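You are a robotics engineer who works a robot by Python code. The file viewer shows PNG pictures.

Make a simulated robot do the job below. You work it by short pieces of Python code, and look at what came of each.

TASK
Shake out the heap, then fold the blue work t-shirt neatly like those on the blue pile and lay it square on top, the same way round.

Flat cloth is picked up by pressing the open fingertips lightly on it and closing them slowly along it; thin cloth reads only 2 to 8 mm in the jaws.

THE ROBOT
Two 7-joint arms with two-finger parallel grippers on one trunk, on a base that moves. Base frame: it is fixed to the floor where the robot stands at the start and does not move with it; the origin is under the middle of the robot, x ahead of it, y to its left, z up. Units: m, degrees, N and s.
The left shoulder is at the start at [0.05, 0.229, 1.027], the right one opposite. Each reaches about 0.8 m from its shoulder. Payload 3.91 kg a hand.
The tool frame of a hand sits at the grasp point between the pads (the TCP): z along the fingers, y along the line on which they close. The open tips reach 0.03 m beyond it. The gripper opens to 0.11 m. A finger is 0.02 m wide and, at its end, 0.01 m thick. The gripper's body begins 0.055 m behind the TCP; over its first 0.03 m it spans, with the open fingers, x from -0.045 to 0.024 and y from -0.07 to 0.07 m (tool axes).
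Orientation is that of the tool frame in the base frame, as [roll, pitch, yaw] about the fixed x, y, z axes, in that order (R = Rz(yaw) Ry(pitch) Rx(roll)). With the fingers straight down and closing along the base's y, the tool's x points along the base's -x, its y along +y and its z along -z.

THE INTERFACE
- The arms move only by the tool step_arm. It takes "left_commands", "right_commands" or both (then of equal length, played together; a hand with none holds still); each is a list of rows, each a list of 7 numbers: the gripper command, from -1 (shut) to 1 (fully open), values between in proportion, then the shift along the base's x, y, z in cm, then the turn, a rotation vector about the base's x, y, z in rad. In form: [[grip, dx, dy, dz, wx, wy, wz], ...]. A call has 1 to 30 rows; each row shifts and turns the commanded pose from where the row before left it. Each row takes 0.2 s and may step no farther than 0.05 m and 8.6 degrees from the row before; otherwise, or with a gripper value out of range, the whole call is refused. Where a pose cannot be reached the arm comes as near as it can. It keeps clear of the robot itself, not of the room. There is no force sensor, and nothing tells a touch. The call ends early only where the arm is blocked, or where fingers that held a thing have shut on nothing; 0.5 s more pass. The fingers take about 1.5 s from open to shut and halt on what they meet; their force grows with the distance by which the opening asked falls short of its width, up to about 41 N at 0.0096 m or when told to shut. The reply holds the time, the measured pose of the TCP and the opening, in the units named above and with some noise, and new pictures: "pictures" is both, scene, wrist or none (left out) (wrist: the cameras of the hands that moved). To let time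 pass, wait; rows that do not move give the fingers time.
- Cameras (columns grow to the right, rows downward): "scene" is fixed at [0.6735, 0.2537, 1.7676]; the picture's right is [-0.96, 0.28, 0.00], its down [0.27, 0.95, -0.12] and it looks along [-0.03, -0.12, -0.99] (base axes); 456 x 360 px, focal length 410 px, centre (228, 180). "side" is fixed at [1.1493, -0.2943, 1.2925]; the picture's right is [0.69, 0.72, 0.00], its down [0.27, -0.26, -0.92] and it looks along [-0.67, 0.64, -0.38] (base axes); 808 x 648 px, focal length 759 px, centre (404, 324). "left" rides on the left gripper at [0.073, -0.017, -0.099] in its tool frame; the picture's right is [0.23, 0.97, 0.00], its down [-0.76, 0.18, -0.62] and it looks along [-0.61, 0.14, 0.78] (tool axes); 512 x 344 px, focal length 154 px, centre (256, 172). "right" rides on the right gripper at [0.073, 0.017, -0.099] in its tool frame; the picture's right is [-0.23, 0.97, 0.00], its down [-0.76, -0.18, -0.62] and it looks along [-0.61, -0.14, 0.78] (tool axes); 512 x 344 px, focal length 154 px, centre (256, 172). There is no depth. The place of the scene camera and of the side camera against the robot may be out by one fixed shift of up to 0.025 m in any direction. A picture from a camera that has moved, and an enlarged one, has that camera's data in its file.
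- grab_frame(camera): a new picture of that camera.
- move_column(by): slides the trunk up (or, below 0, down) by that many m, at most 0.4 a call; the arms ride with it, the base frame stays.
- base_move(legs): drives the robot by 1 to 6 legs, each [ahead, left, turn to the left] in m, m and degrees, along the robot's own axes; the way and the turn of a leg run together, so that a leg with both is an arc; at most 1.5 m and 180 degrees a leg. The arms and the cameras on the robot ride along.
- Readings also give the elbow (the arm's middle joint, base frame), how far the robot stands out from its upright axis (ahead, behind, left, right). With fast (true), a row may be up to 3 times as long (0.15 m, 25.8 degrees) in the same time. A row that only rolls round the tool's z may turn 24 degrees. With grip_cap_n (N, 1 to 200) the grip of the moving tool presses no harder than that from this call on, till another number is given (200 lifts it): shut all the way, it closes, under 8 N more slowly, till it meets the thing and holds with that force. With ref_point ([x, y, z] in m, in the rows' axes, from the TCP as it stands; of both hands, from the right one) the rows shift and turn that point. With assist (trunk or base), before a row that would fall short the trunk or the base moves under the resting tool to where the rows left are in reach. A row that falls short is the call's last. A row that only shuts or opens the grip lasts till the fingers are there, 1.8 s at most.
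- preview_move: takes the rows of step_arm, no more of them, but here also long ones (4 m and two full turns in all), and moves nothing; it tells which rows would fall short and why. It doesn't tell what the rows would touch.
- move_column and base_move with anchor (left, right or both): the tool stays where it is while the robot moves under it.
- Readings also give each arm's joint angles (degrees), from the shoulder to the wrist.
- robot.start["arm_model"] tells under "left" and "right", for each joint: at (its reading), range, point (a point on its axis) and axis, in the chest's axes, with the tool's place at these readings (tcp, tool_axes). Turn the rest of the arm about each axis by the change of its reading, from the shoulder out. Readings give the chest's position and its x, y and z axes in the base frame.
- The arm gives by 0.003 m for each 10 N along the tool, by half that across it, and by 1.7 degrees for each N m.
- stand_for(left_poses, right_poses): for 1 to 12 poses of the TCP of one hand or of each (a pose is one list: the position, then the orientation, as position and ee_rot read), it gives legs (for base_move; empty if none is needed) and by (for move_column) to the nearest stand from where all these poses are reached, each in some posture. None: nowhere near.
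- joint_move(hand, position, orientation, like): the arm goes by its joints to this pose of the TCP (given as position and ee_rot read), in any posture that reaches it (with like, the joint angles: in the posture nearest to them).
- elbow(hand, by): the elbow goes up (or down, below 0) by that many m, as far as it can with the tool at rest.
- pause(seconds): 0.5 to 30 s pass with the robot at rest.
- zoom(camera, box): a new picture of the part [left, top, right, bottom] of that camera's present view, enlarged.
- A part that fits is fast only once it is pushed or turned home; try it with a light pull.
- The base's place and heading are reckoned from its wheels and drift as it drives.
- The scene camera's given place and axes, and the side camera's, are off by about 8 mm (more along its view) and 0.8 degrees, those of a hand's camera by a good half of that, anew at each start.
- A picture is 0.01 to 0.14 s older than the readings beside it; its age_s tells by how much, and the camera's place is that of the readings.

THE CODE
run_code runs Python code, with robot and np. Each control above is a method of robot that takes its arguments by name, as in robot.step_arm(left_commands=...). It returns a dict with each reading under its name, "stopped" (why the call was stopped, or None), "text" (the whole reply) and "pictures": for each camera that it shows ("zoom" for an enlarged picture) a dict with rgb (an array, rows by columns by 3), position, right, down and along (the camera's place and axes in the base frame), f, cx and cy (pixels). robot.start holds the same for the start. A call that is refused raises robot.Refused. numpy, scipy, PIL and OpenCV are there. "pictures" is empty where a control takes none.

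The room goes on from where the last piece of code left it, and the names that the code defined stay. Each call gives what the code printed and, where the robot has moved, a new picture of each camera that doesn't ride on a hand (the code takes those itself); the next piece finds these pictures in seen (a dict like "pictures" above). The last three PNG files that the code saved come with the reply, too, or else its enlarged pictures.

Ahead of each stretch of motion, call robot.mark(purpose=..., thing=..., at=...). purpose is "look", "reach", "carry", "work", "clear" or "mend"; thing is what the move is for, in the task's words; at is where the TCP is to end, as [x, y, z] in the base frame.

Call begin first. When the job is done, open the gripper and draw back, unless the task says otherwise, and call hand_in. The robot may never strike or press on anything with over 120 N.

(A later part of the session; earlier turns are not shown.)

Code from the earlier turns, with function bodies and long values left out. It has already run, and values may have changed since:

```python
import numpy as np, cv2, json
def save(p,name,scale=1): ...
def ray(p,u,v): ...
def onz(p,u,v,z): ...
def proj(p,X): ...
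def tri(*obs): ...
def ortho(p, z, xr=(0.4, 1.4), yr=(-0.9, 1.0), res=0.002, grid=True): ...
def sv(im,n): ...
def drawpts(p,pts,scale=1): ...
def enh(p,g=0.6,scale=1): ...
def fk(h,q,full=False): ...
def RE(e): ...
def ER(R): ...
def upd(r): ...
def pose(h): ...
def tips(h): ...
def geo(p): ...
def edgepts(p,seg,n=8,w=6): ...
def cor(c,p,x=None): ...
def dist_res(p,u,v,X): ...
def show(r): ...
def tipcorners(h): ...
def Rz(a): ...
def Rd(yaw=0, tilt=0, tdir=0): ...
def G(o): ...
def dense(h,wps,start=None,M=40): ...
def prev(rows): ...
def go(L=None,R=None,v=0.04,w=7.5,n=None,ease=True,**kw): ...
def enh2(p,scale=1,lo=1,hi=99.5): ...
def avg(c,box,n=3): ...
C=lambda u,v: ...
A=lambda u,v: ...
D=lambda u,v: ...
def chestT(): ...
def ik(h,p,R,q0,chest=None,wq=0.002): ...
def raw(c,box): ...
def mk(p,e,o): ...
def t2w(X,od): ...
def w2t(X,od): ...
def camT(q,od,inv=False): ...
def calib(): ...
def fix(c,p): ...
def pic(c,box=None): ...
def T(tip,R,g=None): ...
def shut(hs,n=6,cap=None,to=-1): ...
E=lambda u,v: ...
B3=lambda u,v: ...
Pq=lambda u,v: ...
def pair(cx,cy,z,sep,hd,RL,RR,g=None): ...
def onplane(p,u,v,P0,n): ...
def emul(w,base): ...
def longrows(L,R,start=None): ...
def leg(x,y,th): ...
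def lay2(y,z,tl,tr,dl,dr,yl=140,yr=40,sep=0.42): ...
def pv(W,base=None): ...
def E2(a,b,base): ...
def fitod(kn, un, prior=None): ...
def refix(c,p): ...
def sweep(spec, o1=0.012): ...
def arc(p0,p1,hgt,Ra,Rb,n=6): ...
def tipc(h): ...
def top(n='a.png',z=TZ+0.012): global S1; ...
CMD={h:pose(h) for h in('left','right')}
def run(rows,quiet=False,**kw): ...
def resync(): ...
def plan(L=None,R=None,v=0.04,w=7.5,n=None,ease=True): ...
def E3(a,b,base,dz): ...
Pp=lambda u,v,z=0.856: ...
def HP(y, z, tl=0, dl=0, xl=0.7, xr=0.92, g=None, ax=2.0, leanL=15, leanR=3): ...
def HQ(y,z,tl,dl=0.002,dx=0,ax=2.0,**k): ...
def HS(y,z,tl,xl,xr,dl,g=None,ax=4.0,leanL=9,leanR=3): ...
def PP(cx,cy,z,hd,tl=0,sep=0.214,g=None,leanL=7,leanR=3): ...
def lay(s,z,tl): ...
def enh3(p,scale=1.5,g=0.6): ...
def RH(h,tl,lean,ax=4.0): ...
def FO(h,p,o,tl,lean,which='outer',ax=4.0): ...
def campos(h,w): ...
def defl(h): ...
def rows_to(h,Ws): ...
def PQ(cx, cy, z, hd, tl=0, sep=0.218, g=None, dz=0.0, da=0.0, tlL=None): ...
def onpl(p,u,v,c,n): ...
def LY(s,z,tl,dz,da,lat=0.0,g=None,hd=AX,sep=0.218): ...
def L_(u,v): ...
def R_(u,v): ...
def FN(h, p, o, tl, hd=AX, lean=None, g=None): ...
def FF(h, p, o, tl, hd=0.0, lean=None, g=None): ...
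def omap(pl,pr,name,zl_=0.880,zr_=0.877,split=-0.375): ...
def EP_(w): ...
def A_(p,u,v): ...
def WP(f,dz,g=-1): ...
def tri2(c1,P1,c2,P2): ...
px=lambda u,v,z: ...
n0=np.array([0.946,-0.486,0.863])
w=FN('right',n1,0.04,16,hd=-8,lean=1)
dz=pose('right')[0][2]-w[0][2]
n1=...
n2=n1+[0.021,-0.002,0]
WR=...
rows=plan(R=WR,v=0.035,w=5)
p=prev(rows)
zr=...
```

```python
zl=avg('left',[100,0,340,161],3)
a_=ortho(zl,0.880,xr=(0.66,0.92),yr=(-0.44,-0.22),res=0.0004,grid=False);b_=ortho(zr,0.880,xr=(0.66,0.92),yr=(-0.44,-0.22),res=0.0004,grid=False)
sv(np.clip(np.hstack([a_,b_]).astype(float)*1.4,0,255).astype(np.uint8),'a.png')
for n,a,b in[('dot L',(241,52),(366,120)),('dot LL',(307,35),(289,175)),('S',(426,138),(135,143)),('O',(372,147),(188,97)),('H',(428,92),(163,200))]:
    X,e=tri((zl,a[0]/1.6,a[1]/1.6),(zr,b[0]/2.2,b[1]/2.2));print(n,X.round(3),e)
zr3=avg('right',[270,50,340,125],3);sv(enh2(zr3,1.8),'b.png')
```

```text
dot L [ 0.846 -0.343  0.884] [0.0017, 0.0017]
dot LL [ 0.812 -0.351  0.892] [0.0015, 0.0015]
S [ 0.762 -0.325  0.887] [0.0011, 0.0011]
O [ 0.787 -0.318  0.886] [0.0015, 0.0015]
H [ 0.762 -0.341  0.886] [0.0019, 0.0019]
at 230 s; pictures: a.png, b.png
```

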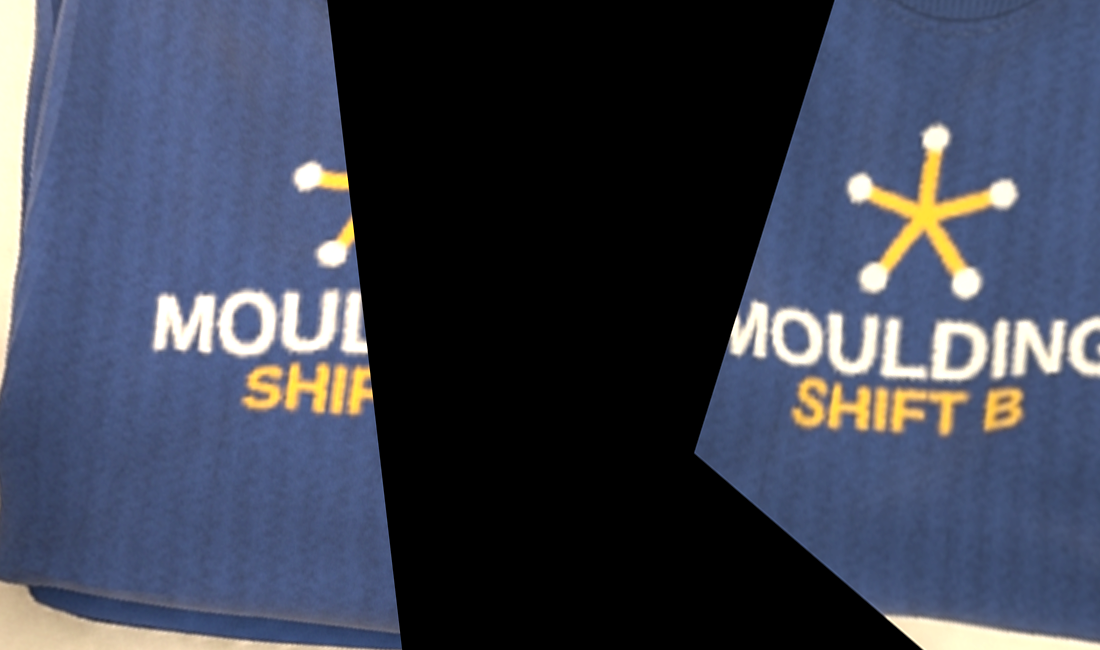

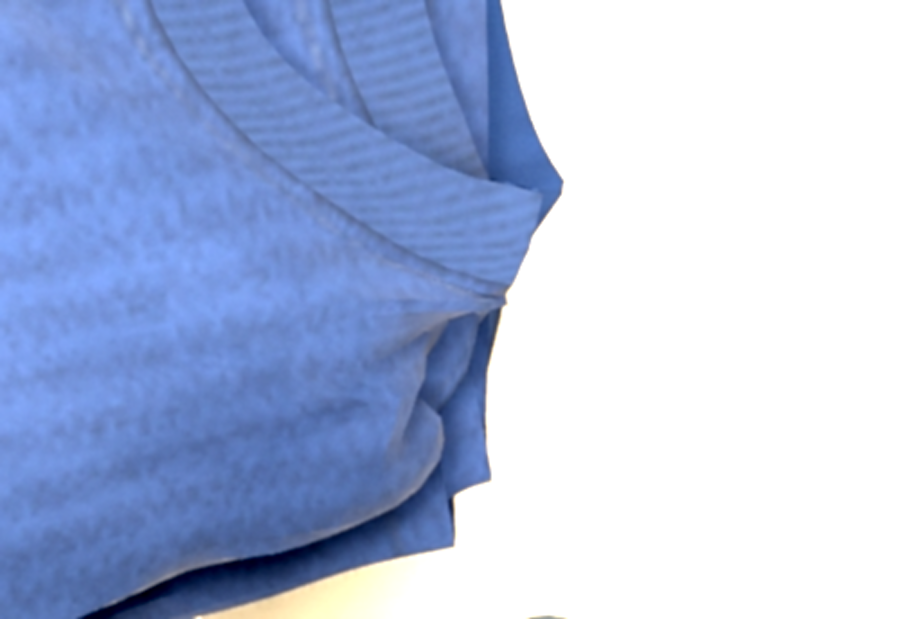

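```python
WL=[FF('left',[0.69,-0.225,1.07],0.105,8,hd=-5,lean=4)];WR=[FF('right',[0.675,-0.475,1.07],0.105,8,hd=-5,lean=2)]
rows=plan(L=WL,R=WR,v=0.04,w=5);p=prev(rows)
if 'every row' in p['text']:
    robot.mark(purpose='clear',thing='folded blue work t-shirt on the blue pile',at=[float(v) for v in WR[-1][0]])
    r=run(rows)
    pl=avg('left',[0,0,512,344],2);pr=avg('right',[0,0,512,344],2);omap(pl,pr,'c.png',0.882,0.878,-0.36)
    zs=avg('scene',[0,0,180,80],3);sv(enh2(zs,2.5),'b.png')
```

```text
every row is in reach
stopped: None | t 231.9
left [0.6295, -0.2172, 1.0917] [-172.2, -3.8, -95.7] open 0.1057 q [114.8, 39.1, -83.2, 129.7, -68.6, 90.9, 2.4] elb [0.6301, 0.0961, 1.2468]
right [0.6157, -0.4692, 1.0903] [172.1, 1.9, 84.4] open 0.1054 q [132.0, 46.7, -102.4, 131.2, -64.5, 86.9, -9.0] elb [0.4969, -0.7461, 1.2871]
base [0.3169, -0.2875, -5.1] chest [0.3157, -0.2868, 1.1384]
at 232 s; pictures: scene, side, c.png, b.png
```

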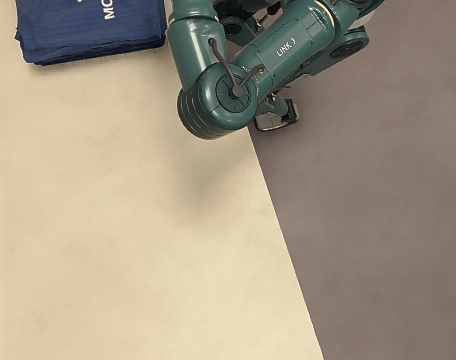

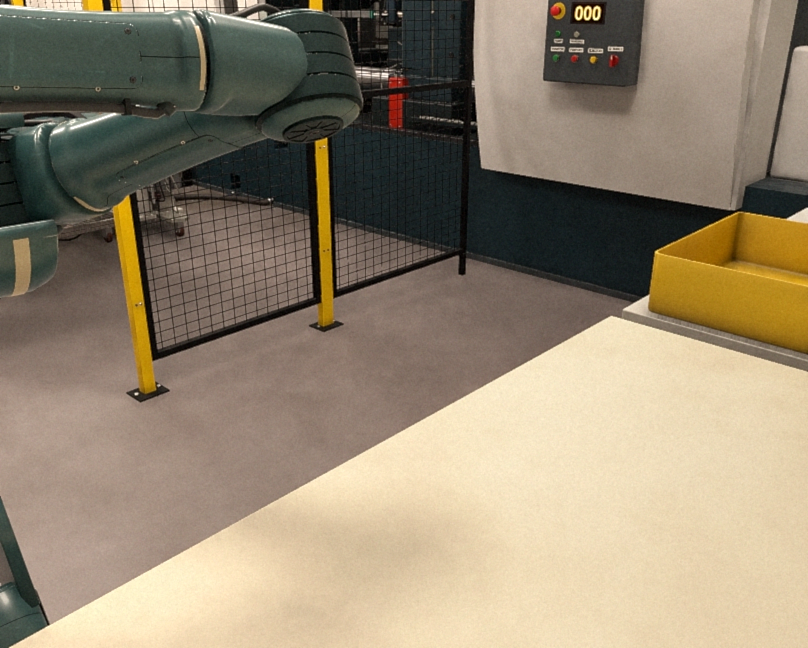

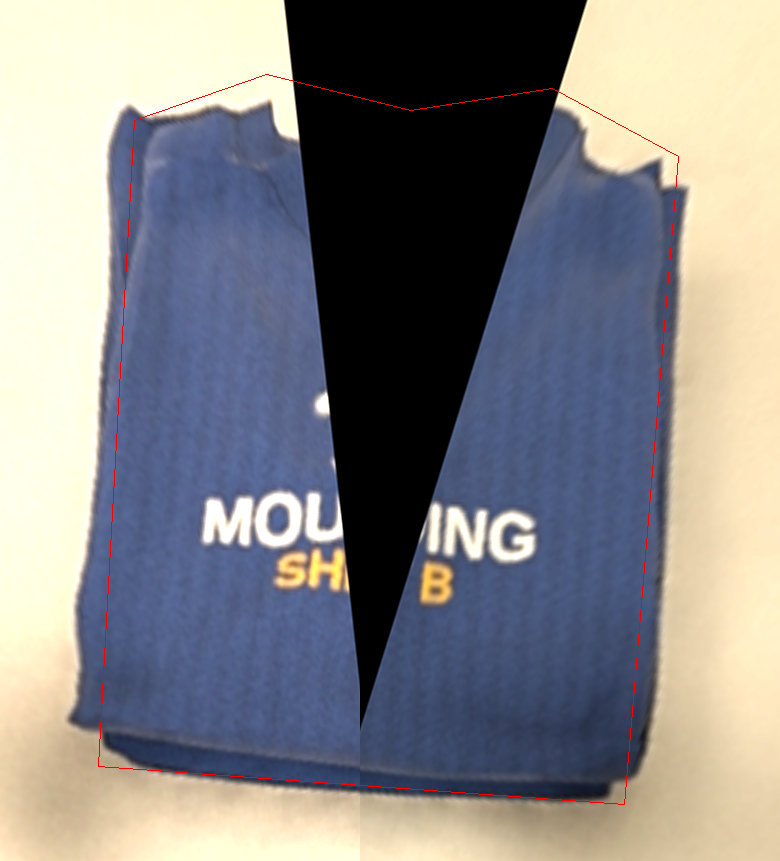

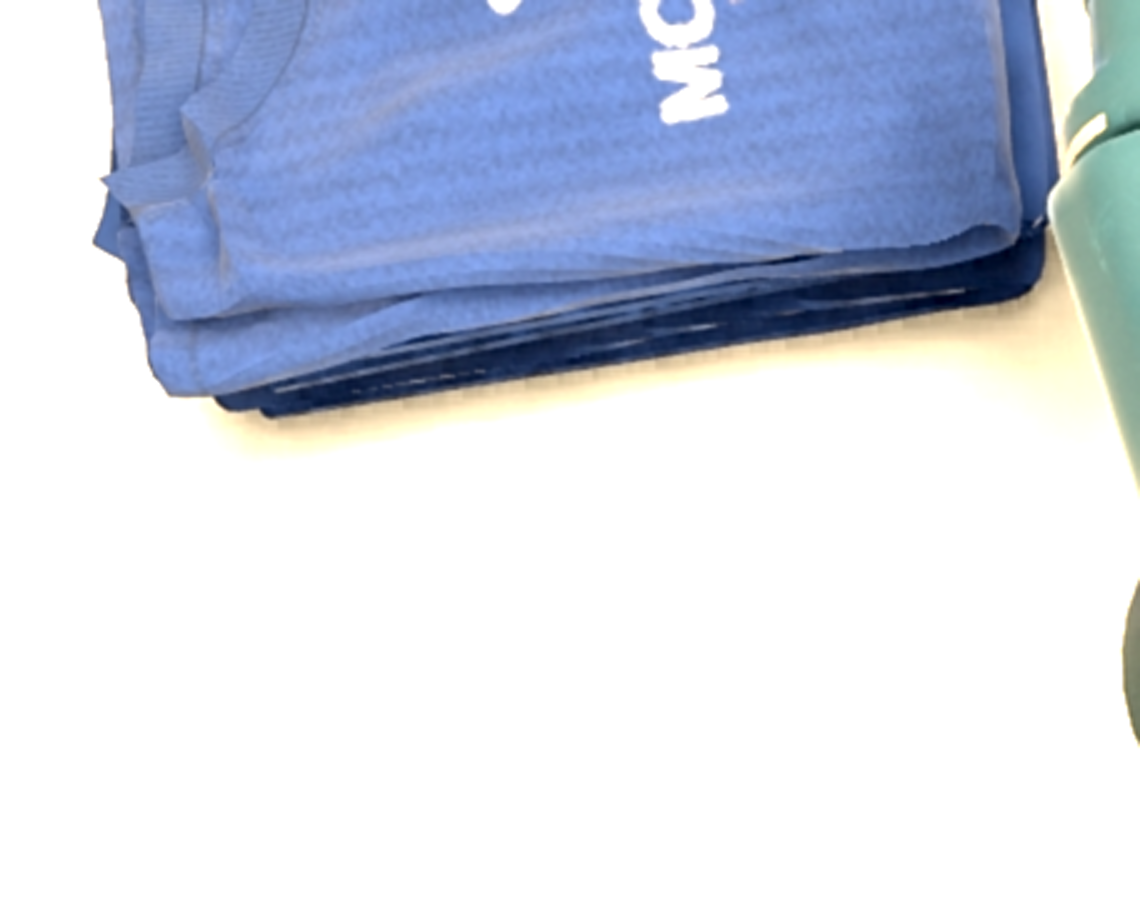

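Request:
hand_in()

```text
Handed in.
```

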